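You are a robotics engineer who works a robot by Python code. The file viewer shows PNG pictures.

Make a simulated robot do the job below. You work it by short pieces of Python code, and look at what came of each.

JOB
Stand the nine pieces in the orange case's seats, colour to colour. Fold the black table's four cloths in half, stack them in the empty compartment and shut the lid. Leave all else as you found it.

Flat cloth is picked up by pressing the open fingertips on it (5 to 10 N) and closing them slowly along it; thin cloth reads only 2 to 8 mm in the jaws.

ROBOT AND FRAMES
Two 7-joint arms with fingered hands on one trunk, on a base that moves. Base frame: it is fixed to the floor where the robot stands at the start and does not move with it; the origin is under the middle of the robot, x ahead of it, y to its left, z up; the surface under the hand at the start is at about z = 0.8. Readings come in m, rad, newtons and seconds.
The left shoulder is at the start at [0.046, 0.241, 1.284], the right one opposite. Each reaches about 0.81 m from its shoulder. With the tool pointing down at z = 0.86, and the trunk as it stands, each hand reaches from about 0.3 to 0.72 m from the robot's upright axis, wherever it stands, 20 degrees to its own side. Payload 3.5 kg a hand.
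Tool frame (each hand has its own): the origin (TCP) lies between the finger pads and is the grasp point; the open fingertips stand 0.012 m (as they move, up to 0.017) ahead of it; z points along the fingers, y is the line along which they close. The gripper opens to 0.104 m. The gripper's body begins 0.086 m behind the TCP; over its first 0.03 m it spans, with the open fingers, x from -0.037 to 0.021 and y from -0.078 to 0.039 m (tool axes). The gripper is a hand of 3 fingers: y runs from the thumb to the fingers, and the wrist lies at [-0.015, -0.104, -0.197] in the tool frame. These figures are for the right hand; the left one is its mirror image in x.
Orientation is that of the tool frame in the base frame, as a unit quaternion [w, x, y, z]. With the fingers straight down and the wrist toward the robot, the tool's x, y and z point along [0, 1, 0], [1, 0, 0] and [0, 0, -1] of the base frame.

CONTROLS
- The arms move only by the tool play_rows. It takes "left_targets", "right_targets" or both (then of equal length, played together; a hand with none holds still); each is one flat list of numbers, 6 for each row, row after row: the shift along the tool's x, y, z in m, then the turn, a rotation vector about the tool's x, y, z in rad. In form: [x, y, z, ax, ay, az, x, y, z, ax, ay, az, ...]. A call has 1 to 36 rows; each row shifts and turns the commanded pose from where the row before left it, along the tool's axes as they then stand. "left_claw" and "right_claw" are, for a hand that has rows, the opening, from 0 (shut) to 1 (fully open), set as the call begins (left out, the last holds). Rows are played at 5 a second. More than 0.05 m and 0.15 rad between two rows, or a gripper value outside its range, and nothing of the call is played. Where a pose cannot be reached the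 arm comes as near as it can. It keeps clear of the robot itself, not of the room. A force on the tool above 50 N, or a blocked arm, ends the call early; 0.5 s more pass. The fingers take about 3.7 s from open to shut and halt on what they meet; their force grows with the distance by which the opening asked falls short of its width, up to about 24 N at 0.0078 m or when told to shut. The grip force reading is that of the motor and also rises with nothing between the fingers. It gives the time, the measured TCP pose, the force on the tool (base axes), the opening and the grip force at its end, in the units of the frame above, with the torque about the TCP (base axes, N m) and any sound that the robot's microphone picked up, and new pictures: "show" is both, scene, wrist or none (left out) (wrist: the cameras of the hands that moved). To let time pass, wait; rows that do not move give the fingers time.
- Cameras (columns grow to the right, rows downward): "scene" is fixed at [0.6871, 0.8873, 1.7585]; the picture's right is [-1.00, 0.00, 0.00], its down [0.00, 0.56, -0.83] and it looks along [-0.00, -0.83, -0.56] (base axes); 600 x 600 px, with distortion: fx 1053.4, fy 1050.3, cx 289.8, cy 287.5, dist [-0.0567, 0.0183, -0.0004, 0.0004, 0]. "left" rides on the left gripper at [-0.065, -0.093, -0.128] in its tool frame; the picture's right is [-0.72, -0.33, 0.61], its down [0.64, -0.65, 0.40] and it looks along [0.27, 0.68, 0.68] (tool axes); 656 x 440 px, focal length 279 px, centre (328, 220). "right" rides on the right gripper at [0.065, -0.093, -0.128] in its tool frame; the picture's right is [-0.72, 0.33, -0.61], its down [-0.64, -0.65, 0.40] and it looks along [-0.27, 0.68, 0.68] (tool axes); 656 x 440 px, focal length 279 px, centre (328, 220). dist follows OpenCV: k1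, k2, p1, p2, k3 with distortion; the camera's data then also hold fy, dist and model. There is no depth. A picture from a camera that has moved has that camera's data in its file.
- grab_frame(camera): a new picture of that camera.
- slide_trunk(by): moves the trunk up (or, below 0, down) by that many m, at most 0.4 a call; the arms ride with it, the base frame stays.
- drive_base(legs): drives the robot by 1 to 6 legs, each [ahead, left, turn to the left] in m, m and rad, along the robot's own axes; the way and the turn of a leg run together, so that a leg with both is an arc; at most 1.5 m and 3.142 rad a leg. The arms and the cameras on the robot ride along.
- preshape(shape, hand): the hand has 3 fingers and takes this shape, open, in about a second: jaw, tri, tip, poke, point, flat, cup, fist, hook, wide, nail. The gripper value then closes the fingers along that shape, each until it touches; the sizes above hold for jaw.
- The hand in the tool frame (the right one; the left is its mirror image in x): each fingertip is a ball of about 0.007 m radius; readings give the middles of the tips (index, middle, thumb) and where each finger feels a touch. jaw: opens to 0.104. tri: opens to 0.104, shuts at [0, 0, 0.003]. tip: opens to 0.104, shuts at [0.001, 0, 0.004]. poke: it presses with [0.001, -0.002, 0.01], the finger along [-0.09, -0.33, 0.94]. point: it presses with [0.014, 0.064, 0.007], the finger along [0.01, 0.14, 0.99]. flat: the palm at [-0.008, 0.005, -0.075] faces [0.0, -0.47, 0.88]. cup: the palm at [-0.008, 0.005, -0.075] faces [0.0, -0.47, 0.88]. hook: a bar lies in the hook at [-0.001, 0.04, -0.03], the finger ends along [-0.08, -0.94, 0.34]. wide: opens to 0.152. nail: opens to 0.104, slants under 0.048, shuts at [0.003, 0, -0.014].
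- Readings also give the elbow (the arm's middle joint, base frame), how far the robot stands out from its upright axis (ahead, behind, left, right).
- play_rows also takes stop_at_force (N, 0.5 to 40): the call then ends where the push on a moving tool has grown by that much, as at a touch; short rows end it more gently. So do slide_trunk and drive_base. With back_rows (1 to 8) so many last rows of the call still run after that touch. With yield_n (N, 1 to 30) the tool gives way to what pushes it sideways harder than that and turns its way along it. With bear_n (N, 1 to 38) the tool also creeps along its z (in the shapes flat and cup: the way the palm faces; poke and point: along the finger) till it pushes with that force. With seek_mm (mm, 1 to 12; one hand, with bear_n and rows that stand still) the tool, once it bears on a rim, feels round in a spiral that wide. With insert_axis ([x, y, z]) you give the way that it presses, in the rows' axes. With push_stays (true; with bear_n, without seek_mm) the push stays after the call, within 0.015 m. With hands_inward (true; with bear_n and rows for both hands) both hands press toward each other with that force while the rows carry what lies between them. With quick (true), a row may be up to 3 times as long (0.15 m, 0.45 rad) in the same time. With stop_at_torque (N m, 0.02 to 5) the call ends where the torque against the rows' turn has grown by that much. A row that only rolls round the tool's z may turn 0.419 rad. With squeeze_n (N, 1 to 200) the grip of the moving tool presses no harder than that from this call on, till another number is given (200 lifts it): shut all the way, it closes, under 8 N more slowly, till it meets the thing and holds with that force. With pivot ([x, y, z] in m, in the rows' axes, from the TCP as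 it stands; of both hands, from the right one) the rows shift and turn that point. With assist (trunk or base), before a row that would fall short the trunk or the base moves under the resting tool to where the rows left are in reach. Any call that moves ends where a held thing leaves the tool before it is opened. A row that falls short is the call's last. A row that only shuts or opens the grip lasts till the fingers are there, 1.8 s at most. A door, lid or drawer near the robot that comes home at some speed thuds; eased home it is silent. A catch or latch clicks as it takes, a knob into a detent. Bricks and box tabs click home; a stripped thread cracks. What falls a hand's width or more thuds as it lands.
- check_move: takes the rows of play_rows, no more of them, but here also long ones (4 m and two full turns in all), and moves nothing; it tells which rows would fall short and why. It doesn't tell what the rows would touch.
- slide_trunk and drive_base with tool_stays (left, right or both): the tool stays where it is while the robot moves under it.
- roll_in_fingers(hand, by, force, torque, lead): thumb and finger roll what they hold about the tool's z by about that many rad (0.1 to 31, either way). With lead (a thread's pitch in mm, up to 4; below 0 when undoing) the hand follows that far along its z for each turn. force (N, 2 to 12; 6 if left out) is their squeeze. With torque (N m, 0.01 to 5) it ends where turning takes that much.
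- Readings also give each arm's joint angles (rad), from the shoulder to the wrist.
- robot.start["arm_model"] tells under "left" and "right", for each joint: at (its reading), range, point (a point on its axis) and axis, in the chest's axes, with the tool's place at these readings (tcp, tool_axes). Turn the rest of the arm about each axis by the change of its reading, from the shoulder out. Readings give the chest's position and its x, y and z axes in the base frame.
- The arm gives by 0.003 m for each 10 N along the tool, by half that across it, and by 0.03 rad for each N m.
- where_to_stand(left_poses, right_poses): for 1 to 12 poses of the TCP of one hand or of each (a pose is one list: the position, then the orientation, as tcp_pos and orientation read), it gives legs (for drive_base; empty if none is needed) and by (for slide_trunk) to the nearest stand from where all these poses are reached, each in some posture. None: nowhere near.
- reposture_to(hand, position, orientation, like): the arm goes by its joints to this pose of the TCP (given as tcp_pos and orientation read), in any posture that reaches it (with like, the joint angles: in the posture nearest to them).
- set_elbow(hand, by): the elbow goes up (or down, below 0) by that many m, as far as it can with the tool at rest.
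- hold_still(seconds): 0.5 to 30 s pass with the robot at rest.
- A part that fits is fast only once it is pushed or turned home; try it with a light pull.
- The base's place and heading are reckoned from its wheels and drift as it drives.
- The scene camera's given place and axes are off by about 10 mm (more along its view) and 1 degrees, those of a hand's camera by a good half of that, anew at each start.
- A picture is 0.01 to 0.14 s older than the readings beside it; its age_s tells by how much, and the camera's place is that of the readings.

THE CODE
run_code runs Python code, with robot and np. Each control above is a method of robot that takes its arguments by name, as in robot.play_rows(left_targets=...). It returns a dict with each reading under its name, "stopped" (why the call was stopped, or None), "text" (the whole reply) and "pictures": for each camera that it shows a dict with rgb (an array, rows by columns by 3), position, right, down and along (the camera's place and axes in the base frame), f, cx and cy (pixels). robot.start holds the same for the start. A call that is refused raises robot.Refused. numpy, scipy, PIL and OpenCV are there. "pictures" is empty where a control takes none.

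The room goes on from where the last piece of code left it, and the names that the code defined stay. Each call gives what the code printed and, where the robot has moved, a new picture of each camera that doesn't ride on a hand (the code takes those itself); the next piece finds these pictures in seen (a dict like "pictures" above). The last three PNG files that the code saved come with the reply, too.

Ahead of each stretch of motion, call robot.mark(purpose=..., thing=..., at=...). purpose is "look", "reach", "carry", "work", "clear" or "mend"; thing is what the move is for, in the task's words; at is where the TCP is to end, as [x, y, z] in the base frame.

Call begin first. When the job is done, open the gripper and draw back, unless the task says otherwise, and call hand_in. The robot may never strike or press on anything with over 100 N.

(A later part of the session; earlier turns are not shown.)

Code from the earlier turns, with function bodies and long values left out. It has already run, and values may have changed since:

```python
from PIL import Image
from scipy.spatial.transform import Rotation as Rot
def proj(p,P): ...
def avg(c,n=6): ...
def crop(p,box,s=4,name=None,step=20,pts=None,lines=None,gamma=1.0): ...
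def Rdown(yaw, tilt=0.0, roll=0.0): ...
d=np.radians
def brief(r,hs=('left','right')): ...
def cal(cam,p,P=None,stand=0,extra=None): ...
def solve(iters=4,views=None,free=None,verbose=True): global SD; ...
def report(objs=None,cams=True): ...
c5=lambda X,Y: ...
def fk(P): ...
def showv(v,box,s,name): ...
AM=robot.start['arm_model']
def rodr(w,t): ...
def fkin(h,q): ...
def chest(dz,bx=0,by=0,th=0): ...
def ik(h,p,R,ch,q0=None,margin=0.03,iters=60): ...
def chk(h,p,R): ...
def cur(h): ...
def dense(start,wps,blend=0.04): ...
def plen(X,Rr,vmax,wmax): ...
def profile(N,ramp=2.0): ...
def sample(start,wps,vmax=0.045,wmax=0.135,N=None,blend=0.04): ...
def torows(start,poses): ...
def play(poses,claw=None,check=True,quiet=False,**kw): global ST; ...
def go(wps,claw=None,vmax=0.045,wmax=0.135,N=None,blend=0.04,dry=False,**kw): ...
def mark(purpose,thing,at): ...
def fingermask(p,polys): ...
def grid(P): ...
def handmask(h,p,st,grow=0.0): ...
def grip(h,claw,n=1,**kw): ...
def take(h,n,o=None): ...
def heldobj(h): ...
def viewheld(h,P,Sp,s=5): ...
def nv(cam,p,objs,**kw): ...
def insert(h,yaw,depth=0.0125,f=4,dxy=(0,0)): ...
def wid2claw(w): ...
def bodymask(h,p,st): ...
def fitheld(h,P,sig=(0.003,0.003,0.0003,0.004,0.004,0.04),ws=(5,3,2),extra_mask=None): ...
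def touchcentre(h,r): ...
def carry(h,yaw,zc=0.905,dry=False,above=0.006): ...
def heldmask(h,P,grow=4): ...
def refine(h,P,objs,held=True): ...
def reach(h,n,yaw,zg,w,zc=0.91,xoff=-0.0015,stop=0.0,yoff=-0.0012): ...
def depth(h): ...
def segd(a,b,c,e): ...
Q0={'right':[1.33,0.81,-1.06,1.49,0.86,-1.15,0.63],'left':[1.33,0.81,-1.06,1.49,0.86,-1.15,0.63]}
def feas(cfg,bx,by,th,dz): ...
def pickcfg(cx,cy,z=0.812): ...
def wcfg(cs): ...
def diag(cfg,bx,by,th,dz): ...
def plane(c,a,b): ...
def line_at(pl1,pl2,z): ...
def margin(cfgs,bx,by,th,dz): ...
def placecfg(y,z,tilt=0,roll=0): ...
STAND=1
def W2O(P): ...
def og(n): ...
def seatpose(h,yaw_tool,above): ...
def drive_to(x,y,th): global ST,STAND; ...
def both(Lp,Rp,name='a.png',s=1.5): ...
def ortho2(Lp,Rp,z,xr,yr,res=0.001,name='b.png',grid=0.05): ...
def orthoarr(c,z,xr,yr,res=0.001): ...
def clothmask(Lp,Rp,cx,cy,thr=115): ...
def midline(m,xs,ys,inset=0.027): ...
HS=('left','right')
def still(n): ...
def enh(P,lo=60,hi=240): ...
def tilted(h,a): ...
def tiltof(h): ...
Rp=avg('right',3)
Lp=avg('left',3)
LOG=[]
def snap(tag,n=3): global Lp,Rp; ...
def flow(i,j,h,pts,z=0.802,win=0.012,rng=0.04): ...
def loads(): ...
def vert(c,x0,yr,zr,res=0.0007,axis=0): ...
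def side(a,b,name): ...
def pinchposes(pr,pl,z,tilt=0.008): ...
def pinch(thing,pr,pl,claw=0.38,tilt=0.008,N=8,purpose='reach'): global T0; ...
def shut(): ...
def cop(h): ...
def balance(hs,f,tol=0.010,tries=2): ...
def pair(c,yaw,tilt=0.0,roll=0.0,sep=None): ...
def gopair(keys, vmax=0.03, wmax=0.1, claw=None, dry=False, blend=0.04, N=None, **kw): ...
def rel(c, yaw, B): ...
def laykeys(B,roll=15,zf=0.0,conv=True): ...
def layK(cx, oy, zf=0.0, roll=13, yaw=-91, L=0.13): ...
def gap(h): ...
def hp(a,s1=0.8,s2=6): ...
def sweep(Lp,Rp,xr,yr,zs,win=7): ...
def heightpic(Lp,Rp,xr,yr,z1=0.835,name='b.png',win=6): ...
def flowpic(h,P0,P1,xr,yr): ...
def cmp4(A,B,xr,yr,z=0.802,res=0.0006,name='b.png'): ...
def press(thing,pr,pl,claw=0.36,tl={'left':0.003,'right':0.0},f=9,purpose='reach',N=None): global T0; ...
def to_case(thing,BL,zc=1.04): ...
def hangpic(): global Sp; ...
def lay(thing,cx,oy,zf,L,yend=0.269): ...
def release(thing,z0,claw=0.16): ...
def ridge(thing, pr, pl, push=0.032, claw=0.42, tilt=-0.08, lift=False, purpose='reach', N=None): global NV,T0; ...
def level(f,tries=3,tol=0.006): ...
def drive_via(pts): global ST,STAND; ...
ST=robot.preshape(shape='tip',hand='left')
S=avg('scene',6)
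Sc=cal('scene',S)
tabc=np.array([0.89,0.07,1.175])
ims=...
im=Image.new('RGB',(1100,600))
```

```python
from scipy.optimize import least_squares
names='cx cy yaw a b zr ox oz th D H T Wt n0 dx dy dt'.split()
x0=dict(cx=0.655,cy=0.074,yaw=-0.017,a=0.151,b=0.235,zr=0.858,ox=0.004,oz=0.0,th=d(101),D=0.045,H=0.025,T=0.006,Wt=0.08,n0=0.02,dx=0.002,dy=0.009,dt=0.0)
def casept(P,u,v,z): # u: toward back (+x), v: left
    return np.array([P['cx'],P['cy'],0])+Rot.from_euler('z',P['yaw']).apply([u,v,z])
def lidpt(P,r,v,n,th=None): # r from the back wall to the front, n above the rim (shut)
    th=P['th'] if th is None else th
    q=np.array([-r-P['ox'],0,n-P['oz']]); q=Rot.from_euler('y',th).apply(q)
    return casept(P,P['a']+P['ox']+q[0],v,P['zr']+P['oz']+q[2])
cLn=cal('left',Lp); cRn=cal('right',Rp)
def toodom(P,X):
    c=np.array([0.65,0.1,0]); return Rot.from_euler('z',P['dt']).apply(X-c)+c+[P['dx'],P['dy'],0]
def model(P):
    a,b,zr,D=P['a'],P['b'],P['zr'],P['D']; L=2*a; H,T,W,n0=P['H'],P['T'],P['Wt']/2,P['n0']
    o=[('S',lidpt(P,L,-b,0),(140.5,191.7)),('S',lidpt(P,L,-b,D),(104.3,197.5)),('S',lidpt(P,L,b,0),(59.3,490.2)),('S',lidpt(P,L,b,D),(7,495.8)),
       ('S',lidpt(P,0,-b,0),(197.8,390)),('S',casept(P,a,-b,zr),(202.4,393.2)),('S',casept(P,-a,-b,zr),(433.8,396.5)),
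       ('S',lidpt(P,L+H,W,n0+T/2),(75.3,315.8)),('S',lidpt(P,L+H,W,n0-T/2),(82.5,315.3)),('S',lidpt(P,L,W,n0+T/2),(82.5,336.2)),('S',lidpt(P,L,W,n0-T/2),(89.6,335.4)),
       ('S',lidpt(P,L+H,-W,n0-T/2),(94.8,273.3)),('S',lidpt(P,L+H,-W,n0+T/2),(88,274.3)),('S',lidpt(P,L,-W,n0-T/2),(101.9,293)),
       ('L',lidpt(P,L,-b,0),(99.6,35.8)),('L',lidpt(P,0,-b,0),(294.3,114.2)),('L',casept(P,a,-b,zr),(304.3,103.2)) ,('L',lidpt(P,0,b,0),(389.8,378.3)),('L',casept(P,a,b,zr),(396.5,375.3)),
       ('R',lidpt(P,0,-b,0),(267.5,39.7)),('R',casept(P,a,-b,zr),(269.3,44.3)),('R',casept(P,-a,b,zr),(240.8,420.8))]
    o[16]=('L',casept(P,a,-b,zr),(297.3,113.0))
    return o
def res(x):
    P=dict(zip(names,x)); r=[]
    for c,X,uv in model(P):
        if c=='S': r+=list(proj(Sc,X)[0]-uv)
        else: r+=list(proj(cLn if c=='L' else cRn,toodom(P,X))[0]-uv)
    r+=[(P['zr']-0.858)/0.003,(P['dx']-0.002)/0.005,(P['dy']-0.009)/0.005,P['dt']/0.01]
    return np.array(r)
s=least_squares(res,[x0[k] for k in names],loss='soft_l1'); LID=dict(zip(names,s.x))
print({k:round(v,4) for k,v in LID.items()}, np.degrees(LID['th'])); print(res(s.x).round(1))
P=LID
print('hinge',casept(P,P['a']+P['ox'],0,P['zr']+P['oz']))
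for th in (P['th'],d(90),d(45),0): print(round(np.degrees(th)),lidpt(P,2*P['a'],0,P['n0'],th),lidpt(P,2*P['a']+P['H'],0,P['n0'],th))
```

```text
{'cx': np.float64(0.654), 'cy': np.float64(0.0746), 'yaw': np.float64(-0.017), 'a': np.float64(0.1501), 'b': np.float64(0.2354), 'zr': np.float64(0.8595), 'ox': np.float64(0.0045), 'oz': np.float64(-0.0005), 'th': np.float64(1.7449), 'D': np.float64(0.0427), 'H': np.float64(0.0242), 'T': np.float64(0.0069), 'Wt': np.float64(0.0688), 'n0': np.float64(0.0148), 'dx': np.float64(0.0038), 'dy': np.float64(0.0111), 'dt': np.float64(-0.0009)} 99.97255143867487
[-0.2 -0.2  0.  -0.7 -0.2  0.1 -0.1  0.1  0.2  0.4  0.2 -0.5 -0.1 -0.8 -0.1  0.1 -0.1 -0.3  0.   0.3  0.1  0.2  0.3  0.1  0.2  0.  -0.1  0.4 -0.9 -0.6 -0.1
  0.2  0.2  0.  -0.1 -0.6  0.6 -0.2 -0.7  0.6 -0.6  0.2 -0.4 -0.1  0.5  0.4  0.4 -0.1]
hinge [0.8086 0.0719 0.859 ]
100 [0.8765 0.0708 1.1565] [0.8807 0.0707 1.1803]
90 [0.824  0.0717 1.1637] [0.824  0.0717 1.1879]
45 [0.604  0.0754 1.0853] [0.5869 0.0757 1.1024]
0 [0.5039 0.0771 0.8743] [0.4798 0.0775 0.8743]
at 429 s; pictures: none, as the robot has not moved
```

```python
def lidpose(th,delta,beta,r=0.0135,v=0.0,n=0.0,P=None,odom=True):
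    P=P or LID
    c=lidpt(P,2*P['a']+r,v,P['n0']+n,th)
    Rl=Rot.from_euler('z',P['yaw']).as_matrix()@Rot.from_euler('y',th).as_matrix()
    R=Rl@Rot.from_euler('z',-beta).as_matrix()@Rdown(0,d(90)+delta)
    p=c-R@np.array([0,-0.0006,0.0032])
    return (toodom(P,p) if odom else p),R
print(lidpose(d(100),d(25),0)[1].round(2), Rdown(0,d(15),0).round(2))
import itertools,time
def pathq(bx,by,bt,dz,d0,d1,b0,b1,n=7):
    ch=chest(dz,bx,by,bt); pc,Rc=ch; q=ST['left_joint angles']; out=[]; rg=np.array(AM['left']['range']); m=9; tor=9; ext=0
    for s in np.linspace(0,1,n):
        p,R=lidpose(d(100)*(1-s),d0+(d1-d0)*s,b0+(b1-b0)*s)
        wr=p+R@np.array([0.015,-0.104,-0.197]); sh=pc+Rc@np.array(AM['left']['point'][1]); dd=np.linalg.norm(wr-sh)
        if dd>0.55 or dd<0.24: return None
        ext=max(ext,dd)
        for mg in (0.35,0.2,0.08):
            q2,e,el=ik('left',p,R,ch,q,margin=mg,iters=40)
            if e<0.002: break
        else: return None
        q=q2; m=min(m,mg); tor=min(tor,segd(el,wr,pc,pc-0.5*Rc[:,2])); out.append((q,el))
        if el[2]<0.9: return None
    return m,tor,ext,out
t0=time.time(); R_=[]
for by,bt,dz,(b0,b1) in itertools.product((0.45,0.38,0.3,0.2,0.1,0.0),(-1.0,-0.742,-0.45,-0.2),(-0.15,0.0),((d(25),d(25)),(d(40),d(45)),(d(30),d(0)),(d(45),d(25)))):
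    r=pathq(0.144,by,bt,dz,d(25),d(-35),b0,b1,5)
    if r: R_.append((round(r[0],2),round(r[1],3),round(r[2],3),by,bt,dz,round(np.degrees(b0)),round(np.degrees(b1))))
print(time.time()-t0,len(R_))
for r in sorted(R_,key=lambda r:-min(r[1],0.24)-0.2*r[0])[:30]: print(r)
print(AM['left']['range'])
```

```text
[[ 0.02  0.97  0.26]
 [ 1.   -0.02 -0.  ]
 [ 0.    0.26 -0.97]] [[ 0.    0.97  0.26]
 [ 1.    0.    0.  ]
 [ 0.    0.26 -0.97]]
4.33748722076416 23
(0.35, np.float64(0.281), np.float64(0.503), 0.45, -1.0, 0.0, 40, 45)
(0.35, np.float64(0.252), np.float64(0.515), 0.45, -1.0, 0.0, 45, 25)
(0.35, np.float64(0.24), np.float64(0.515), 0.38, -0.742, 0.0, 40, 45)
(0.35, np.float64(0.221), np.float64(0.508), 0.38, -0.742, 0.0, 45, 25)
(0.35, np.float64(0.211), np.float64(0.536), 0.3, -0.45, 0.0, 40, 45)
(0.35, np.float64(0.209), np.float64(0.537), 0.38, -0.742, 0.0, 25, 25)
(0.35, np.float64(0.186), np.float64(0.53), 0.3, -0.45, 0.0, 45, 25)
(0.08, np.float64(0.261), np.float64(0.509), 0.1, -0.2, 0.0, 40, 45)
(0.08, np.float64(0.332), np.float64(0.49), 0.0, -0.2, 0.0, 40, 45)
(0.08, np.float64(0.239), np.float64(0.456), 0.38, -1.0, 0.0, 40, 45)
(0.2, np.float64(0.215), np.float64(0.545), 0.2, -0.2, 0.0, 40, 45)
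(0.08, np.float64(0.225), np.float64(0.472), 0.38, -1.0, 0.0, 45, 25)
(0.08, np.float64(0.215), np.float64(0.484), 0.2, -0.45, 0.0, 40, 45)
(0.08, np.float64(0.211), np.float64(0.466), 0.3, -0.742, 0.0, 40, 45)
(0.08, np.float64(0.187), np.float64(0.46), 0.3, -0.742, 0.0, 45, 25)
(0.08, np.float64(0.186), np.float64(0.486), 0.3, -0.742, 0.0, 25, 25)
(0.08, np.float64(0.186), np.float64(0.522), 0.1, -0.2, 0.0, 25, 25)
(0.08, np.float64(0.186), np.float64(0.505), 0.1, -0.2, 0.0, 45, 25)
(0.2, np.float64(0.157), np.float64(0.54), 0.2, -0.2, 0.0, 45, 25)
(0.2, np.float64(0.137), np.float64(0.495), 0.2, -0.45, 0.0, 30, 0)
(0.08, np.float64(0.157), np.float64(0.501), 0.2, -0.45, 0.0, 25, 25)
(0.08, np.float64(0.157), np.float64(0.479), 0.2, -0.45, 0.0, 45, 25)
(0.08, np.float64(0.129), np.float64(0.517), 0.1, -0.2, 0.0, 30, 0)
[[-1.15192, 2.96706], [-0.40143, 2.56563], [-2.56563, 2.56563], [0.03491, 2.51327], [-2.86234, 2.86234], [-2.00713, 2.00713], [-3.00197, 3.00197]]
at 429 s; pictures: none, as the robot has not moved
```

```python
def boxd(X,th):
    P=LID; o=lidpt(P,0,0,0,th); Rl=Rot.from_euler('z',P['yaw']).as_matrix()@Rot.from_euler('y',th).as_matrix()
    q=(np.atleast_2d(X)-toodom(P,o))@Rl; lo=np.array([-2*P['a'],-P['b'],0]); hi=np.array([0,P['b'],P['D']])
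    return np.linalg.norm(q-np.clip(q,lo,hi),axis=1).min()
for (by,bt,dz,b0,b1) in [(0.45,-1.0,0.0,40,45),(0.46,-1.0,0.0,42,42),(0.514,-1.15,0.0,42,45),(0.514,-0.742,0.0,50,45)]:
    r=pathq(0.144,by,bt,dz,d(25),d(-35),d(b0),d(b1),7)
    print(by,bt,dz,None if r is None else np.round(r[:3],3))
    if r is None: continue
    for s,(q,el) in zip(np.linspace(0,1,7),r[3]):
        th=d(100)*(1-s); p,R=lidpose(th,d(25-60*s),d(b0+(b1-b0)*s)); wr=p+R@np.array([0.015,-0.104,-0.197]); cam=p+R@np.array([-0.065,-0.093,-0.128])
        print('  ',round(np.degrees(th)),p.round(3),'wr',wr.round(2),'el',el.round(2),'q',q.round(2),'fore',round(boxd(np.linspace(el,wr,10),th),3),'cam',round(boxd(cam,th),3))
```

```text
0.45 -1.0 0.0 [0.35  0.281 0.503]
   100 [0.882 0.084 1.172] wr [0.73 0.18 1.3 ] el [0.65 0.44 1.22] q [ 1.31  0.73 -0.92  1.26  0.32 -1.29  1.83] fore 0.197 cam 0.17
   83 [0.79  0.085 1.179] wr [0.63 0.21 1.27] el [0.66 0.48 1.2 ] q [ 1.2   0.82 -0.97  1.72  0.17 -1.45  1.97] fore 0.16 cam 0.172
   67 [0.7   0.087 1.16 ] wr [0.54 0.23 1.23] el [0.65 0.48 1.18] q [ 1.11  0.8  -1.09  2.   -0.05 -1.58  2.03] fore 0.124 cam 0.173
   50 [0.619 0.088 1.115] wr [0.46 0.24 1.17] el [0.62 0.47 1.13] q [ 0.93  0.69 -1.17  2.12 -0.38 -1.66  1.94] fore 0.099 cam 0.173
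   33 [0.554 0.09  1.049] wr [0.41 0.25 1.09] el [0.59 0.47 1.09] q [ 0.78  0.58 -1.32  2.05 -0.69 -1.65  1.88] fore 0.093 cam 0.173
   17 [0.511 0.09  0.967] wr [0.37 0.26 1.  ] el [0.55 0.46 1.06] q [ 0.71  0.46 -1.5   1.82 -0.89 -1.62  1.9 ] fore 0.091 cam 0.173
   0 [0.493 0.09  0.877] wr [0.35 0.26 0.9 ] el [0.51 0.45 1.03] q [ 0.64  0.32 -1.62  1.45 -1.   -1.57  1.97] fore 0.109 cam 0.173
0.46 -1.0 0.0 [0.35  0.285 0.507]
   100 [0.882 0.084 1.172] wr [0.72 0.19 1.29] el [0.65 0.45 1.22] q [ 1.3   0.7  -0.9   1.23  0.29 -1.27  1.85] fore 0.195 cam 0.17
   83 [0.79  0.085 1.179] wr [0.63 0.21 1.27] el [0.65 0.48 1.2 ] q [ 1.19  0.79 -0.96  1.69  0.15 -1.43  1.98] fore 0.161 cam 0.172
   67 [0.7   0.087 1.16 ] wr [0.54 0.23 1.23] el [0.65 0.48 1.18] q [ 1.11  0.77 -1.08  1.97 -0.06 -1.57  2.02] fore 0.124 cam 0.173
   50 [0.619 0.088 1.115] wr [0.46 0.24 1.17] el [0.62 0.47 1.13] q [ 0.95  0.66 -1.18  2.08 -0.37 -1.66  1.94] fore 0.1 cam 0.173
   33 [0.554 0.089 1.049] wr [0.4  0.25 1.09] el [0.58 0.47 1.08] q [ 0.78  0.53 -1.29  2.01 -0.69 -1.65  1.84] fore 0.096 cam 0.174
   17 [0.511 0.09  0.967] wr [0.36 0.25 1.  ] el [0.54 0.46 1.05] q [ 0.7   0.41 -1.46  1.78 -0.88 -1.63  1.87] fore 0.096 cam 0.175
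   0 [0.492 0.09  0.877] wr [0.34 0.25 0.9 ] el [0.5  0.44 1.03] q [ 0.63  0.26 -1.58  1.38 -0.99 -1.59  1.95] fore 0.115 cam 0.176
0.514 -1.15 0.0 [0.35  0.321 0.513]
   100 [0.882 0.084 1.172] wr [0.72 0.19 1.29] el [0.65 0.45 1.22] q [ 1.29  0.79 -0.88  1.19  0.28 -1.27  1.88] fore 0.195 cam 0.17
   83 [0.79  0.085 1.179] wr [0.63 0.21 1.27] el [0.66 0.48 1.2 ] q [ 1.18  0.88 -0.94  1.65  0.14 -1.44  2.02] fore 0.158 cam 0.172
   67 [0.7   0.087 1.16 ] wr [0.54 0.23 1.23] el [0.65 0.48 1.18] q [ 1.1   0.86 -1.05  1.92 -0.06 -1.57  2.07] fore 0.122 cam 0.172
   50 [0.619 0.089 1.115] wr [0.47 0.24 1.17] el [0.63 0.47 1.14] q [ 0.95  0.74 -1.14  2.02 -0.36 -1.66  2.  ] fore 0.099 cam 0.172
   33 [0.554 0.09  1.049] wr [0.41 0.25 1.09] el [0.59 0.47 1.09] q [ 0.78  0.6  -1.23  1.95 -0.66 -1.64  1.9 ] fore 0.093 cam 0.172
   17 [0.511 0.09  0.967] wr [0.37 0.26 1.  ] el [0.56 0.46 1.06] q [ 0.72  0.47 -1.4   1.72 -0.84 -1.62  1.92] fore 0.092 cam 0.172
   0 [0.493 0.09  0.877] wr [0.35 0.26 0.9 ] el [0.51 0.45 1.04] q [ 0.66  0.31 -1.52  1.34 -0.94 -1.57  1.99] fore 0.111 cam 0.173
0.514 -0.742 0.0 None
at 429 s; pictures: none, as the robot has not moved
```

```python
c=[]
for i,l in enumerate(LOG):
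    b=l[3]['robot x, y, heading']
    for nm,p in zip(('L','R'),l[1:3]):
        if isinstance(p,dict) and 'rgb' in p:
            uv=proj(p,[b[0],b[1],0.8])[0]
            if -30<uv[0]<690 and -30<uv[1]<470: c.append((i,nm)); print(i,l[0],nm,uv.round(),np.round(p['position'],2),b)
print(sorted(set((round(l[3]['robot x, y, heading'][0],2),round(l[3]['robot x, y, heading'][1],2),round(l[3]['robot x, y, heading'][2],2),tuple(l[3]['stands out'])) for l in LOG)))
print(robot.start['text'][:1500])
```

```text
[(-0.03, 0.82, -0.0, (0.49, 0.24, 0.46, 0.46)), (-0.03, 0.82, 0.0, (0.56, 0.24, 0.46, 0.44)), (-0.03, 0.82, -0.0, (0.57, 0.24, 0.46, 0.44)), (-0.03, 0.82, 0.0, (0.58, 0.24, 0.45, 0.44)), (-0.03, 0.82, -0.0, (0.59, 0.24, 0.45, 0.44)), (-0.03, 0.82, -0.0, (0.6, 0.24, 0.44, 0.43)), (0.05, 0.51, 0.01, (0.48, 0.24, 0.44, 0.46)), (0.05, 0.51, 0.01, (0.54, 0.24, 0.44, 0.45)), (0.05, 0.51, 0.01, (0.55, 0.24, 0.44, 0.45)), (0.05, 0.51, 0.01, (0.56, 0.24, 0.44, 0.45)), (0.05, 0.51, 0.01, (0.57, 0.24, 0.43, 0.44)), (0.05, 0.51, 0.01, (0.57, 0.24, 0.44, 0.46)), (0.05, 0.51, 0.01, (0.58, 0.24, 0.43, 0.44)), (0.05, 0.51, 0.01, (0.58, 0.24, 0.43, 0.45)), (0.05, 0.51, 0.01, (0.61, 0.24, 0.43, 0.43)), (0.05, 0.51, 0.01, (0.63, 0.24, 0.43, 0.42)), (0.05, 0.51, 0.01, (0.64, 0.24, 0.43, 0.42)), (0.05, 0.51, 0.01, (0.67, 0.24, 0.41, 0.42)), (0.14, 0.51, -0.77, (0.64, 0.24, 0.54, 0.3)), (0.14, 0.51, -0.77, (0.65, 0.24, 0.51, 0.3)), (0.14, 0.51, -0.77, (0.66, 0.24, 0.53, 0.3)), (0.14, 0.51, -0.77, (0.68, 0.24, 0.46, 0.3)), (0.14, 0.51, -0.77, (0.7, 0.24, 0.48, 0.3)), (0.14, 0.51, -0.77, (0.7, 0.24, 0.49, 0.3)), (0.14, 0.51, -0.74, (0.65, 0.24, 0.5, 0.3)), (0.14, 0.51, -0.74, (0.65, 0.24, 0.53, 0.3)), (0.14, 0.51, -0.74, (0.68, 0.24, 0.46, 0.3)), (0.15, 0.51, -0.74, (0.68, 0.24, 0.47, 0.29)),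 (0.15, 0.51, -0.07, (0.62, 0.24, 0.44, 0.41)), (0.15, 0.51, -0.07, (0.65, 0.24, 0.44, 0.41)), (0.15, 0.51, -0.07, (0.67, 0.24, 0.42, 0.39)), (0.15, 0.51, -0.07, (0.67, 0.24, 0.45, 0.39)), (0.15, 0.51, -0.07, (0.67, 0.24, 0.46, 0.39)), (0.15, 0.51, 0.01, (0.5, 0.24, 0.45, 0.47)), (0.15, 0.51, 0.01, (0.53, 0.24, 0.42, 0.47)), (0.15, 0.51, 0.01, (0.53, 0.24, 0.44, 0.48)), (0.15, 0.51, 0.01, (0.58, 0.24, 0.44, 0.45)), (0.15, 0.51, 0.01, (0.64, 0.24, 0.39, 0.44)), (0.15, 0.51, 0.01, (0.64, 0.24, 0.4, 0.44)), (0.15, 0.51, 0.01, (0.64, 0.24, 0.4, 0.45)), (0.15, 0.51, 0.01, (0.65, 0.24, 0.4, 0.44)), (0.15, 0.51, 0.01, (0.67, 0.24, 0.41, 0.44)), (0.15, 0.51, 0.01, (0.74, 0.24, 0.35, 0.38)), (0.15, 0.51, 0.01, (0.74, 0.24, 0.36, 0.39)), (0.15, 0.51, 0.01, (0.74, 0.24, 0.37, 0.4)), (0.15, 0.51, 0.01, (0.75, 0.24, 0.36, 0.39)), (0.15, 0.52, -0.74, (0.64, 0.24, 0.52, 0.3)), (0.15, 0.52, -0.74, (0.65, 0.24, 0.49, 0.3)), (0.15, 0.52, -0.74, (0.65, 0.24, 0.51, 0.3)), (0.15, 0.52, -0.74, (0.68, 0.24, 0.46, 0.29)), (0.15, 0.52, -0.74, (0.68, 0.24, 0.46, 0.3)), (0.15, 0.81, 0.01, (0.58, 0.24, 0.44, 0.46)), (0.15, 0.81, 0.01, (0.74, 0.24, 0.36, 0.36)), (0.15, 0.81, 0.01, (0.74, 0.24, 0.36, 0.37)), (0.15, 0.81, 0.01, (0.75, 0.24, 0.34, 0.37)), (0.15, 0.81, 0.01, (0.75, 0.24, 0.36, 0.37))]
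t: 0.0
left_tcp_pos: [0.5234, 0.2191, 1.2291]
left_orientation: [-0.001, 0.707, 0.708, -0.001]
left_force: [0.0, 0.0, 0.0]
left_wrist_torque: [0.0, 0.0, 0.0]
left_grip_width: 0.1037
left_gripper_force: 0.1
left_shape: jaw
left_fingertips: [[-0.006, 0.0584, 0.0021], [0.0107, 0.0587, 0.0037], [0.0, -0.0596, 0.0012]]
left_joint angles: [1.611, 0.777, -1.038, 1.831, 1.124, -1.703, 0.895]
left_elbow: [0.279, 0.434, 1.291]
right_tcp_pos: [0.5287, -0.2061, 1.2173]
right_orientation: [0.0, 0.708, 0.706, 0.0]
right_force: [0.0, 0.0, 0.0]
right_wrist_torque: [0.0, 0.0, 0.0]
right_grip_width: 0.1036
right_gripper_force: 0.1
right_shape: jaw
right_fingertips: [[0.0061, 0.0577, 0.0029], [-0.0108, 0.0587, 0.0043], [-0.0005, -0.059, 0.0017]]
right_joint angles: [1.562, 0.733, -1.016, 1.826, 1.072, -1.712, 0.908]
right_elbow: [0.287, -0.424, 1.279]
trunk travel left (down, up): [-0.379, 0.375]
robot x, y, heading: [-0.0007, -0.0009, 0.0]
stands out: [0.6, 0.24, 0.51, 0.5]
chest position: [0.0262, 0.0, 1.2851]
chest axes: [[0.9973, 0.0, -0.0728], [0.0, 1.0, 0.0], [0.0728, 0.0, 0.9973]]
at 429 s; pictures: none, as the robot has not moved
```

```python
for (bx,by,bt,dz,b0,b1) in [(0.144,0.38,-0.742,0.0,40,45),(0.144,0.38,-0.742,0.03,40,40),(0.144,0.36,-0.742,0.05,38,42),(0.144,0.40,-0.80,0.02,40,40)]:
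    r=pathq(bx,by,bt,dz,d(25),d(-35),d(b0),d(b1),7)
    print(by,bt,dz,None if r is None else np.round(r[:3],3))
    if r is None: continue
    pc,Rc=chest(dz,bx,by,bt)
    for s,(q,el) in zip(np.linspace(0,1,7),r[3]):
        th=d(100)*(1-s); p,R=lidpose(th,d(25-60*s),d(b0+(b1-b0)*s)); wr=p+R@np.array([0.015,-0.104,-0.197]); cam=p+R@np.array([-0.065,-0.093,-0.128])
        print('  ',round(np.degrees(th)),'wr',wr.round(2),'el',el.round(2),'q',q.round(2),'fore',round(boxd(np.linspace(el,wr,10),th),3),'torso',round(segd(el,wr,pc,pc-0.5*Rc[:,2]),3),'cam',cam.round(2))
for h in HS:
    p,R=cur(h); print(h,p+R@np.array([0.015*(1 if h=='left' else -1),-0.104,-0.197]), p+R@np.array([-0.065*(1 if h=='left' else -1),-0.093,-0.128]))
print([k for k in ('sample','torows') if k in globals()]); 
```

```text
0.38 -0.742 0.0 [0.35  0.24  0.515]
   100 wr [0.73 0.18 1.3 ] el [0.62 0.43 1.22] q [ 1.36  0.5  -0.97  1.18  0.33 -1.21  1.75] fore 0.197 torso 0.468 cam [0.76 0.09 1.3 ]
   83 wr [0.63 0.21 1.27] el [0.63 0.47 1.19] q [ 1.24  0.62 -1.02  1.68  0.18 -1.37  1.9 ] fore 0.173 torso 0.467 cam [0.65 0.1  1.28]
   67 wr [0.54 0.23 1.23] el [0.62 0.49 1.17] q [ 1.14  0.64 -1.14  1.99 -0.05 -1.49  1.96] fore 0.136 torso 0.404 cam [0.55 0.12 1.24]
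   50 wr [0.46 0.24 1.17] el [0.6  0.48 1.14] q [ 1.04  0.59 -1.33  2.13 -0.35 -1.57  1.96] fore 0.112 torso 0.333 cam [0.46 0.13 1.17]
   33 wr [0.41 0.25 1.09] el [0.58 0.47 1.1 ] q [ 0.94  0.51 -1.56  2.09 -0.65 -1.61  1.95] fore 0.103 torso 0.28 cam [0.4  0.15 1.09]
   17 wr [0.37 0.26 1.  ] el [0.55 0.46 1.07] q [ 0.84  0.4  -1.74  1.87 -0.86 -1.6   1.96] fore 0.099 torso 0.249 cam [0.35 0.15 0.98]
   0 wr [0.35 0.26 0.9 ] el [0.51 0.44 1.04] q [ 0.74  0.26 -1.87  1.5  -0.98 -1.56  2.01] fore 0.114 torso 0.24 cam [0.34 0.16 0.87]
0.38 -0.742 0.03 [0.35  0.237 0.524]
   100 wr [0.73 0.18 1.3 ] el [0.61 0.43 1.24] q [ 1.29  0.46 -0.96  1.11  0.29 -1.14  1.76] fore 0.197 torso 0.46 cam [0.76 0.09 1.3 ]
   83 wr [0.63 0.2  1.28] el [0.61 0.48 1.21] q [ 1.16  0.59 -1.02  1.62  0.12 -1.31  1.9 ] fore 0.182 torso 0.464 cam [0.65 0.1  1.28]
   67 wr [0.54 0.22 1.23] el [0.6  0.49 1.18] q [ 1.05  0.61 -1.14  1.92 -0.11 -1.44  1.96] fore 0.148 torso 0.409 cam [0.55 0.12 1.24]
   50 wr [0.46 0.23 1.17] el [0.59 0.48 1.15] q [ 0.96  0.55 -1.33  2.04 -0.39 -1.54  1.96] fore 0.125 torso 0.338 cam [0.46 0.13 1.17]
   33 wr [0.4  0.24 1.09] el [0.56 0.47 1.12] q [ 0.85  0.45 -1.54  1.97 -0.67 -1.6   1.95] fore 0.118 torso 0.283 cam [0.39 0.14 1.09]
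   17 wr [0.36 0.25 1.  ] el [0.52 0.46 1.09] q [ 0.75  0.33 -1.71  1.72 -0.87 -1.6   1.98] fore 0.117 torso 0.248 cam [0.35 0.14 0.98]
   0 wr [0.34 0.25 0.9 ] el [0.47 0.44 1.06] q [ 0.65  0.16 -1.82  1.28 -0.98 -1.56  2.08] fore 0.137 torso 0.237 cam [0.33 0.14 0.87]
0.36 -0.742 0.05 [0.35  0.227 0.521]
   100 wr [0.73 0.18 1.3 ] el [0.61 0.43 1.25] q [ 1.24  0.5  -0.97  1.13  0.29 -1.12  1.75] fore 0.199 torso 0.464 cam [0.76 0.08 1.3 ]
   83 wr [0.63 0.2  1.28] el [0.61 0.48 1.22] q [ 1.1   0.63 -1.02  1.65  0.11 -1.29  1.91] fore 0.187 torso 0.466 cam [0.65 0.1  1.28]
   67 wr [0.54 0.22 1.24] el [0.6  0.49 1.2 ] q [ 0.98  0.65 -1.14  1.94 -0.14 -1.42  1.98] fore 0.154 torso 0.409 cam [0.55 0.11 1.24]
   50 wr [0.46 0.23 1.17] el [0.58 0.49 1.16] q [ 0.87  0.6  -1.32  2.05 -0.45 -1.5   1.99] fore 0.133 torso 0.336 cam [0.46 0.13 1.17]
   33 wr [0.4  0.25 1.09] el [0.55 0.48 1.13] q [ 0.76  0.51 -1.53  1.97 -0.74 -1.54  1.99] fore 0.126 torso 0.278 cam [0.39 0.14 1.09]
   17 wr [0.36 0.25 1.  ] el [0.51 0.46 1.1 ] q [ 0.67  0.38 -1.69  1.7  -0.95 -1.53  2.03] fore 0.124 torso 0.241 cam [0.35 0.15 0.98]
   0 wr [0.34 0.25 0.9 ] el [0.46 0.44 1.07] q [ 0.57  0.2  -1.79  1.24 -1.07 -1.5   2.14] fore 0.141 torso 0.227 cam [0.33 0.15 0.87]
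0.4 -0.8 0.02 [0.35  0.248 0.521]
   100 wr [0.73 0.18 1.3 ] el [0.62 0.44 1.23] q [ 1.31  0.51 -0.95  1.13  0.29 -1.18  1.78] fore 0.197 torso 0.468 cam [0.76 0.09 1.3 ]
   83 wr [0.63 0.2  1.28] el [0.62 0.48 1.21] q [ 1.18  0.62 -1.01  1.64  0.13 -1.35  1.91] fore 0.176 torso 0.47 cam [0.65 0.1  1.28]
   67 wr [0.54 0.22 1.23] el [0.62 0.49 1.18] q [ 1.09  0.63 -1.13  1.93 -0.09 -1.49  1.97] fore 0.141 torso 0.415 cam [0.55 0.12 1.24]
   50 wr [0.46 0.23 1.17] el [0.6  0.48 1.15] q [ 1.    0.57 -1.33  2.05 -0.37 -1.6   1.97] fore 0.118 torso 0.344 cam [0.46 0.13 1.17]
   33 wr [0.4  0.24 1.09] el [0.57 0.46 1.12] q [ 0.9   0.46 -1.54  1.98 -0.64 -1.66  1.95] fore 0.11 torso 0.29 cam [0.39 0.14 1.09]
   17 wr [0.36 0.25 1.  ] el [0.53 0.45 1.08] q [ 0.79  0.33 -1.71  1.74 -0.83 -1.66  1.97] fore 0.109 torso 0.259 cam [0.35 0.14 0.98]
   0 wr [0.34 0.25 0.9 ] el [0.48 0.43 1.06] q [ 0.69  0.17 -1.82  1.31 -0.93 -1.61  2.06] fore 0.131 torso 0.248 cam [0.33 0.14 0.87]
left [0.7146 0.3744 1.1722] [0.6493 0.358  1.09  ]
right [0.4767 0.3551 1.1655] [0.5683 0.3524 1.1118]
['sample', 'torows']
at 429 s; pictures: none, as the robot has not moved
```

```python
pg,Rg=lidpose(d(100),d(25),d(40))
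mark('reach','lid',pg)
ST=robot.slide_trunk(by=0.18); brief(ST); print(ST['chest position'])
assert ST['stopped'] is None and ST['left_tcp_pos'][2]>1.1 and ST['right_tcp_pos'][2]>1.1 and ST['left_tcp_pos'][0]<0.77
drive_to(0.144,0.38,-0.742)
snap('lidstand',3)
side(Image.fromarray(Lp['rgb']),Image.fromarray(Rp['rgb']),'h.png')
```

```text
t=431.5 stopped=None
 left: p=[0.7444 0.2726 1.1538] F=[0.5, 0.3, -0.1] w=0.0155 g=0.0 elbow=[0.625, 0.615, 1.238] q=[1.253, 0.632, -0.801, 1.421, 1.114, -1.361, -0.232]
 right: p=[0.5364 0.2555 1.1539] F=[-0.4, 0.0, 0.5] w=0.0149 g=0.1 elbow=[0.276, 0.164, 1.309] q=[1.602, -0.154, -1.435, 1.459, 0.904, -2.009, 2.218]
[0.1582, 0.4987, 1.3138]
t=433.3 stopped=None
 left: p=[0.7447 0.1383 1.1552] F=[0.7, 0.7, -0.2] w=0.0155 g=0.1 elbow=[0.626, 0.479, 1.239] q=[1.26, 0.63, -0.805, 1.417, 1.114, -1.368, -0.232]
 right: p=[0.5366 0.1207 1.1549] F=[-0.8, 0.3, 0.4] w=0.0149 g=0.1 elbow=[0.277, 0.029, 1.309] q=[1.604, -0.154, -1.433, 1.459, 0.906, -2.009, 2.218]
[0.1429, 0.3767, -0.744] wanted (0.144, 0.38, -0.742)
at 433 s; pictures: scene, h.png
```

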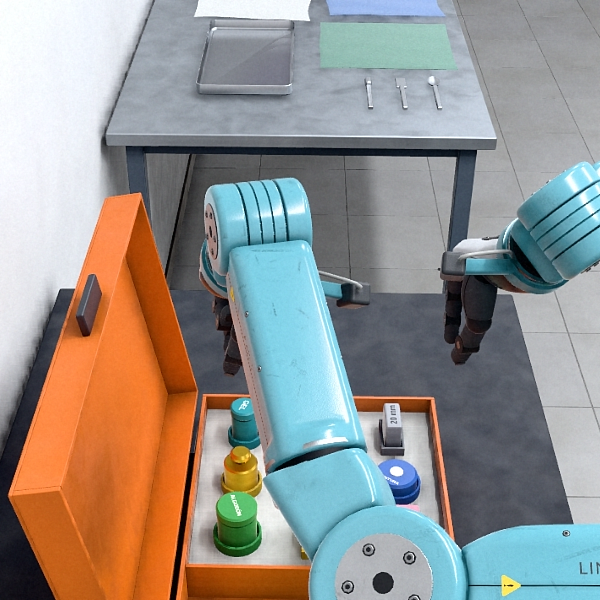

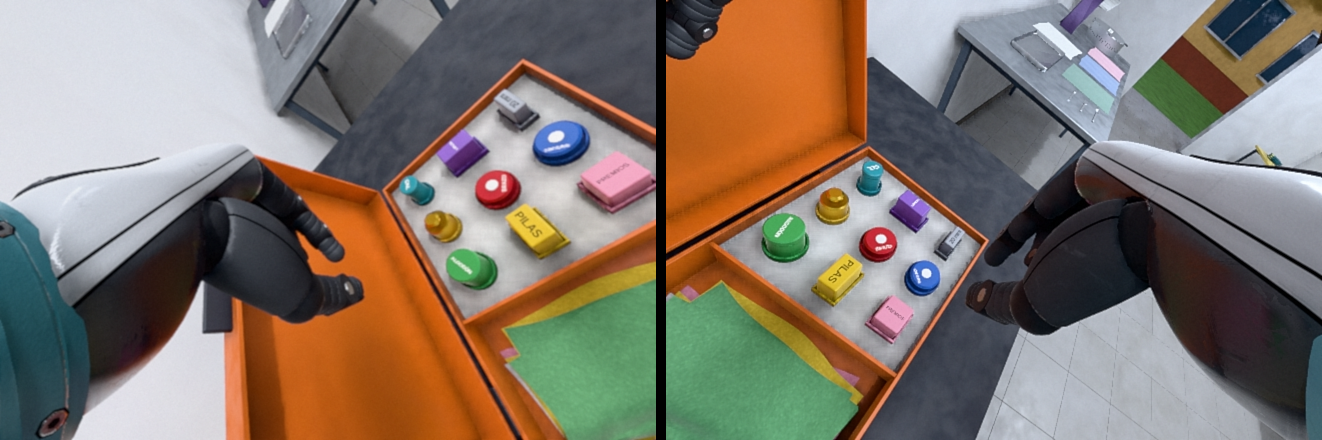

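```python
def lidlines(P,th=None):
    a,b,D=P['a'],P['b'],P['D']; L=2*a; H,T,W,n0=P['H'],P['T'],P['Wt']/2,P['n0']; out=[]
    out.append([casept(P,*u,P['zr']) for u in ((a,b),(a,-b),(-a,-b),(-a,b),(a,b))])
    for n in (0,D): out.append([lidpt(P,r,v,n,th) for r,v in ((0,b),(0,-b),(L,-b),(L,b),(0,b))])
    for n in (n0-T/2,n0+T/2): out.append([lidpt(P,r,v,n,th) for r,v in ((L,W),(L,-W),(L+H,-W),(L+H,W),(L,W))])
    return [np.concatenate([np.linspace(l[i],l[i+1],12) for i in range(len(l)-1)]) for l in out]
def ov(c,box,s,th=None,odom=True):
    ls=[proj(c,toodom(LID,l) if odom else l) for l in lidlines(LID,th)]
    segs=[l[i:i+2] for l in ls for i in range(len(l)-1) if np.abs(l[i:i+2]).max()<2000]
    return crop(c,box,s=s,step=20,lines=segs)
cLn=cal('left',Lp); cRn=cal('right',Rp)
side(ov(cLn,(190,280,270,350),7),ov(cLn,(360,165,420,225),7),'a.png')
side(ov(cLn,(495,45,555,95),8),ov(cRn,(175,120,235,170),8),'b.png')
ov(cRn,(290,215,350,265),8).save('c.png')
```

```text
at 433 s; pictures: a.png, b.png, c.png
```

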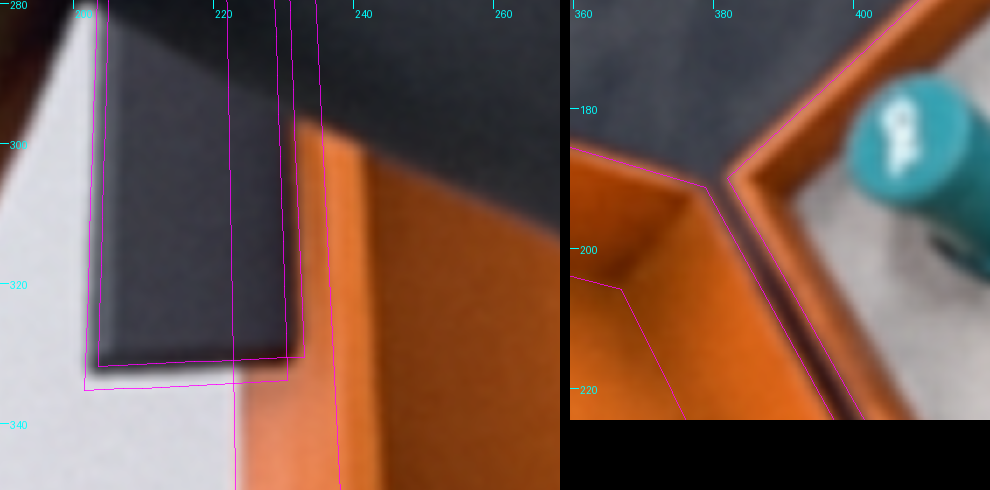

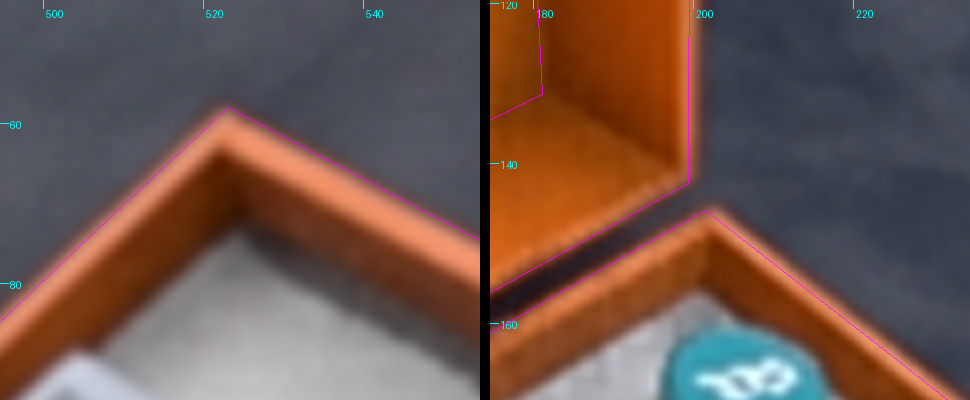

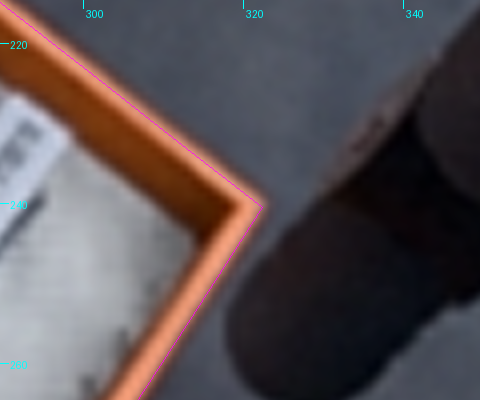

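```python
B=d(40)
pg,Rg=lidpose(d(100),d(25),B,r=0.016)
p2,_=lidpose(d(100),d(25),B,r=0.048,n=-0.004)
p1,_=lidpose(d(100),d(25),B,r=0.055,n=-0.06,v=0.015)
print(pg,p2,p1)
park=(np.array([0.27,-0.09,1.12]),Rdown(d(-50),d(15)))
W={'left':[(p1,Rg,0.04),(p2,Rg,0.02),(pg,Rg)],'right':[park]}
ps=go(W,dry=True)
def tipd(p,R,th,hg):
    # clearance of both tips to lid box and tab
    P=LID; o=lidpt(P,0,0,0,th); Rl=Rot.from_euler('z',P['yaw']).as_matrix()@Rot.from_euler('y',th).as_matrix(); out=[]
    for s in (1,-1):
        X=p+R@np.array([0,s*hg-0.0006,0.0032]); q=(X-toodom(P,o))@Rl
        lo=np.array([-2*P['a']-P['H'],-P['Wt']/2,P['n0']-P['T']/2]); hi=np.array([-2*P['a'],P['Wt']/2,P['n0']+P['T']/2])
        out+=[boxd(X,th)-0.007,np.linalg.norm(q-np.clip(q,lo,hi))-0.007]
    return (np.array(out)*1000).round(1)
for (p,R),(pr,Rr) in zip(ps['left'],ps['right']):
    wl=p+R@np.array([0.015,-0.104,-0.197]); cl_=p+R@np.array([-0.065,-0.093,-0.128]); cr_=pr+Rr@np.array([0.065,-0.093,-0.128])
    print(p.round(3),tipd(p,R,d(100),0.029),'cams',round(np.linalg.norm(cl_-cr_),3),pr.round(2))
```

```text
[0.8828 0.0837 1.1747] [0.8844 0.0836 1.2069] [0.8308 0.0996 1.2236]
18 right hand would fall short: row 15, 16, 17, 18 (row 15: joint 4 at its end (1 is at the shoulder); short by 0.005 m and 0.0 rad; the last pose is in reach with the trunk moved by 0.05 m; with assist the robot looks for a place from which the rows are in reach)
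left fingertips at the last pose, as now bent (base frame): [[0.898, 0.085, 1.174], [0.865, 0.117, 1.204], [0.87, 0.078, 1.17]]
right fingertips at the last pose, as now bent (base frame): [[0.28, -0.101, 1.119], [0.253, -0.084, 1.164], [0.26, -0.08, 1.113]]
[0.747 0.137 1.157] [105.8 119.6 113.7 136.2] cams 0.09 [0.53 0.12 1.15]
[0.752 0.135 1.161] [ 99.2 112.  111.8 133. ] cams 0.106 [0.52 0.11 1.15]
[0.758 0.132 1.166] [ 91.5 103.3 109.6 129.1] cams 0.125 [0.5  0.09 1.15]
[0.764 0.13  1.17 ] [ 83.8  95.2 107.3 125.1] cams 0.146 [0.48 0.08 1.15]
[0.77  0.127 1.175] [ 76.4  87.6 104.8 121. ] cams 0.168 [0.47 0.07 1.15]
[0.776 0.124 1.18 ] [ 69.7  80.1 102.2 116.9] cams 0.19 [0.45 0.05 1.14]
[0.782 0.122 1.185] [ 63.9  72.9  99.4 112.8] cams 0.214 [0.44 0.04 1.14]
[0.788 0.119 1.189] [ 59.3  65.8  96.3 108.8] cams 0.238 [0.42 0.03 1.14]
[0.794 0.116 1.194] [ 56.   59.3  93.1 104.8] cams 0.264 [0.4  0.02 1.14]
[0.8   0.114 1.199] [ 53.9  53.8  90.  100.7] cams 0.291 [0.39 0.   1.14]
[0.806 0.111 1.203] [52.9 49.3 86.9 96.5] cams 0.319 [ 0.37 -0.01  1.13]
[0.812 0.108 1.207] [52.6 45.6 83.7 92.1] cams 0.348 [ 0.35 -0.02  1.13]
[0.817 0.106 1.211] [52.5 42.5 80.5 87.3] cams 0.377 [ 0.34 -0.04  1.13]
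[0.823 0.104 1.213] [52.5 39.8 77.2 82.4] cams 0.407 [ 0.32 -0.05  1.13]
[0.829 0.101 1.215] [52.4 37.3 73.9 77.3] cams 0.438 [ 0.31 -0.06  1.12]
[0.862 0.09  1.214] [53.3 29.2 49.9 46.2] cams 0.492 [ 0.29 -0.07  1.12]
[0.883 0.084 1.19 ] [33.2 19.3 18.3 17.7] cams 0.526 [ 0.28 -0.09  1.12]
[0.883 0.084 1.175] [18.4 15.8  6.3 15.8] cams 0.531 [ 0.27 -0.09  1.12]
at 433 s; pictures: scene
```

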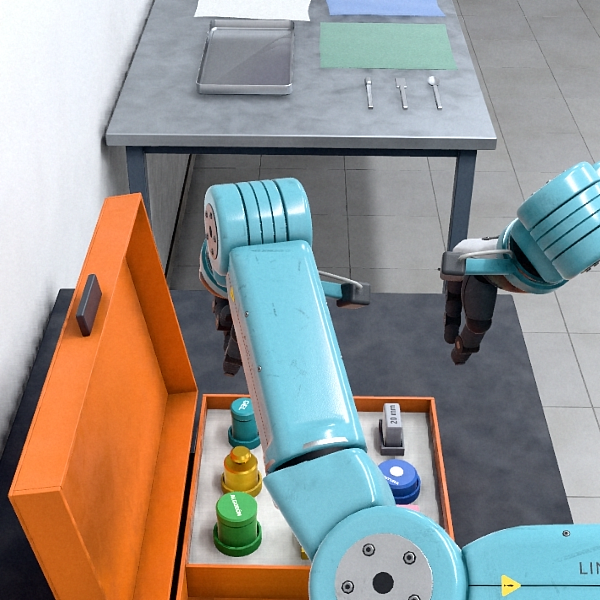

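```python
from scipy.interpolate import CubicSpline
from scipy.spatial.transform import Slerp
p0,R0_=cur('left'); N=20
pts=np.array([p0,(p0+p1)/2+[0,0,0.006],p1,p2+[-0.008,0.002,0.006],pg+[0.002,0,0.014],pg]); s=np.r_[0,np.cumsum(np.linalg.norm(np.diff(pts,axis=0),axis=1))]
cs=CubicSpline(s,pts); sl=Slerp([0,1],Rot.from_matrix([R0_,Rg]))
def trap(u,a=0.2):
    u=np.clip(u,0,1); v=1/(1-a)
    return np.where(u<a,v*u*u/(2*a),np.where(u>1-a,1-v*(1-u)**2/(2*a),v*(u-a/2)))
u=np.arange(1,N+1)/N
PL=[(cs(float(trap(k,0.25))*s[-1]),sl(float(trap(k/0.85,0.15))).as_matrix()) for k in u]
park=(np.array([0.34,-0.15,1.06]),Rdown(d(-48),d(10)))
PR=sample(cur('right'),[park],N=N)
for p,R in PL: print(p.round(3),tipd(p,R,d(100),0.029))
a={h+'_targets':torows(cur(h),ps) for h,ps in (('left',PL),('right',PR))}
print(np.linalg.norm(np.array(a['left_targets']).reshape(-1,6)[:,3:],axis=1).max())
t=robot.check_move(**a)['text']; print(t)
if 'short' not in t and min(tipd(p,R,d(100),0.029).min() for p,R in PL)>5:
    mark('reach','lid',pg)
    play({'left':PL,'right':PR},claw={'left':0.42,'right':1.0},squeeze_n=200)
    brief(ST); snap('attab',3); cLn=cal('left',Lp)
    ov(cLn,(220,170,460,400),4).save('a.png')
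    S=avg('scene',3); crop(S,(20,180,220,380),s=5,name='b.png')
```

```text
[0.746 0.138 1.156] [107.  121.1 114.1 136.9]
[0.749 0.137 1.158] [102.6 116.  112.9 135.1]
[0.754 0.135 1.162] [ 95.6 108.1 111.1 132. ]
[0.761 0.132 1.167] [ 87.2  98.8 108.1 127.1]
[0.77  0.128 1.176] [ 77.9  89.1 103.9 120.6]
[0.779 0.124 1.185] [ 70.   79.5  99.2 113.9]
[0.788 0.119 1.195] [ 64.9  70.2  94.7 107.7]
[0.797 0.114 1.204] [ 62.3  62.3  90.5 101. ]
[0.807 0.109 1.213] [61.8 56.1 86.2 93.7]
[0.818 0.105 1.219] [62.4 51.1 81.2 85.9]
[0.83  0.1   1.223] [63.4 46.9 74.9 76.8]
[0.844 0.095 1.225] [64.4 43.3 67.  65.7]
[0.858 0.091 1.224] [64.6 40.5 58.  53.5]
[0.871 0.087 1.218] [60.8 36.7 48.  40.8]
[0.88  0.085 1.208] [52.  30.5 36.6 28.2]
[0.884 0.084 1.197] [40.5 23.8 24.7 19. ]
[0.885 0.084 1.187] [30.7 19.4 15.2 15.9]
[0.884 0.084 1.18 ] [23.8 17.1  9.3 15.4]
[0.883 0.084 1.176] [19.7 16.1  6.8 15.6]
[0.883 0.084 1.175] [18.4 15.8  6.3 15.8]
0.12736762403054858
every row is in reach
left fingertips at the last pose, as now bent (base frame): [[0.897, 0.084, 1.174], [0.865, 0.117, 1.204], [0.869, 0.077, 1.17]]
right fingertips at the last pose, as now bent (base frame): [[0.351, -0.161, 1.058], [0.325, -0.148, 1.105], [0.33, -0.14, 1.054]]
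left n=20 t=437.8 stop=None p=[0.8832 0.0828 1.1742] err=[ 0.3801 -0.8606 -0.5242] rot=[0.0007 0.0008 0.004 ] F=[-0.1, 1.0, 1.9] w=0.0435 g=0.1
right n=20 t=437.8 stop=None p=[ 0.3402 -0.1512  1.0597] err=[ 0.2 -1.2 -0.3] rot=[ 0.0008  0.0004 -0.0044] F=[0.0, 0.2, 0.3] w=0.104 g=0.2
    ["left joints allow a turn about the tool's z of: [1.047, -0.698]", "right joints allow a turn about the tool's z of: [1.92, -0.698]"]
t=437.8 stopped=None
 left: p=[0.8832 0.0828 1.1742] F=[-0.1, 1.0, 1.9] w=0.0435 g=0.1 elbow=[0.594, 0.411, 1.202] q=[1.155, 0.354, -0.6, 1.14, 0.084, -1.194, 1.559]
 right: p=[ 0.3402 -0.1512  1.0597] F=[0.0, 0.2, 0.3] w=0.104 g=0.2 elbow=[-0.019, -0.129, 1.324] q=[1.758, 1.009, -2.002, 2.122, 0.585, -1.101, 1.564]
at 438 s; pictures: scene, a.png, b.png
```

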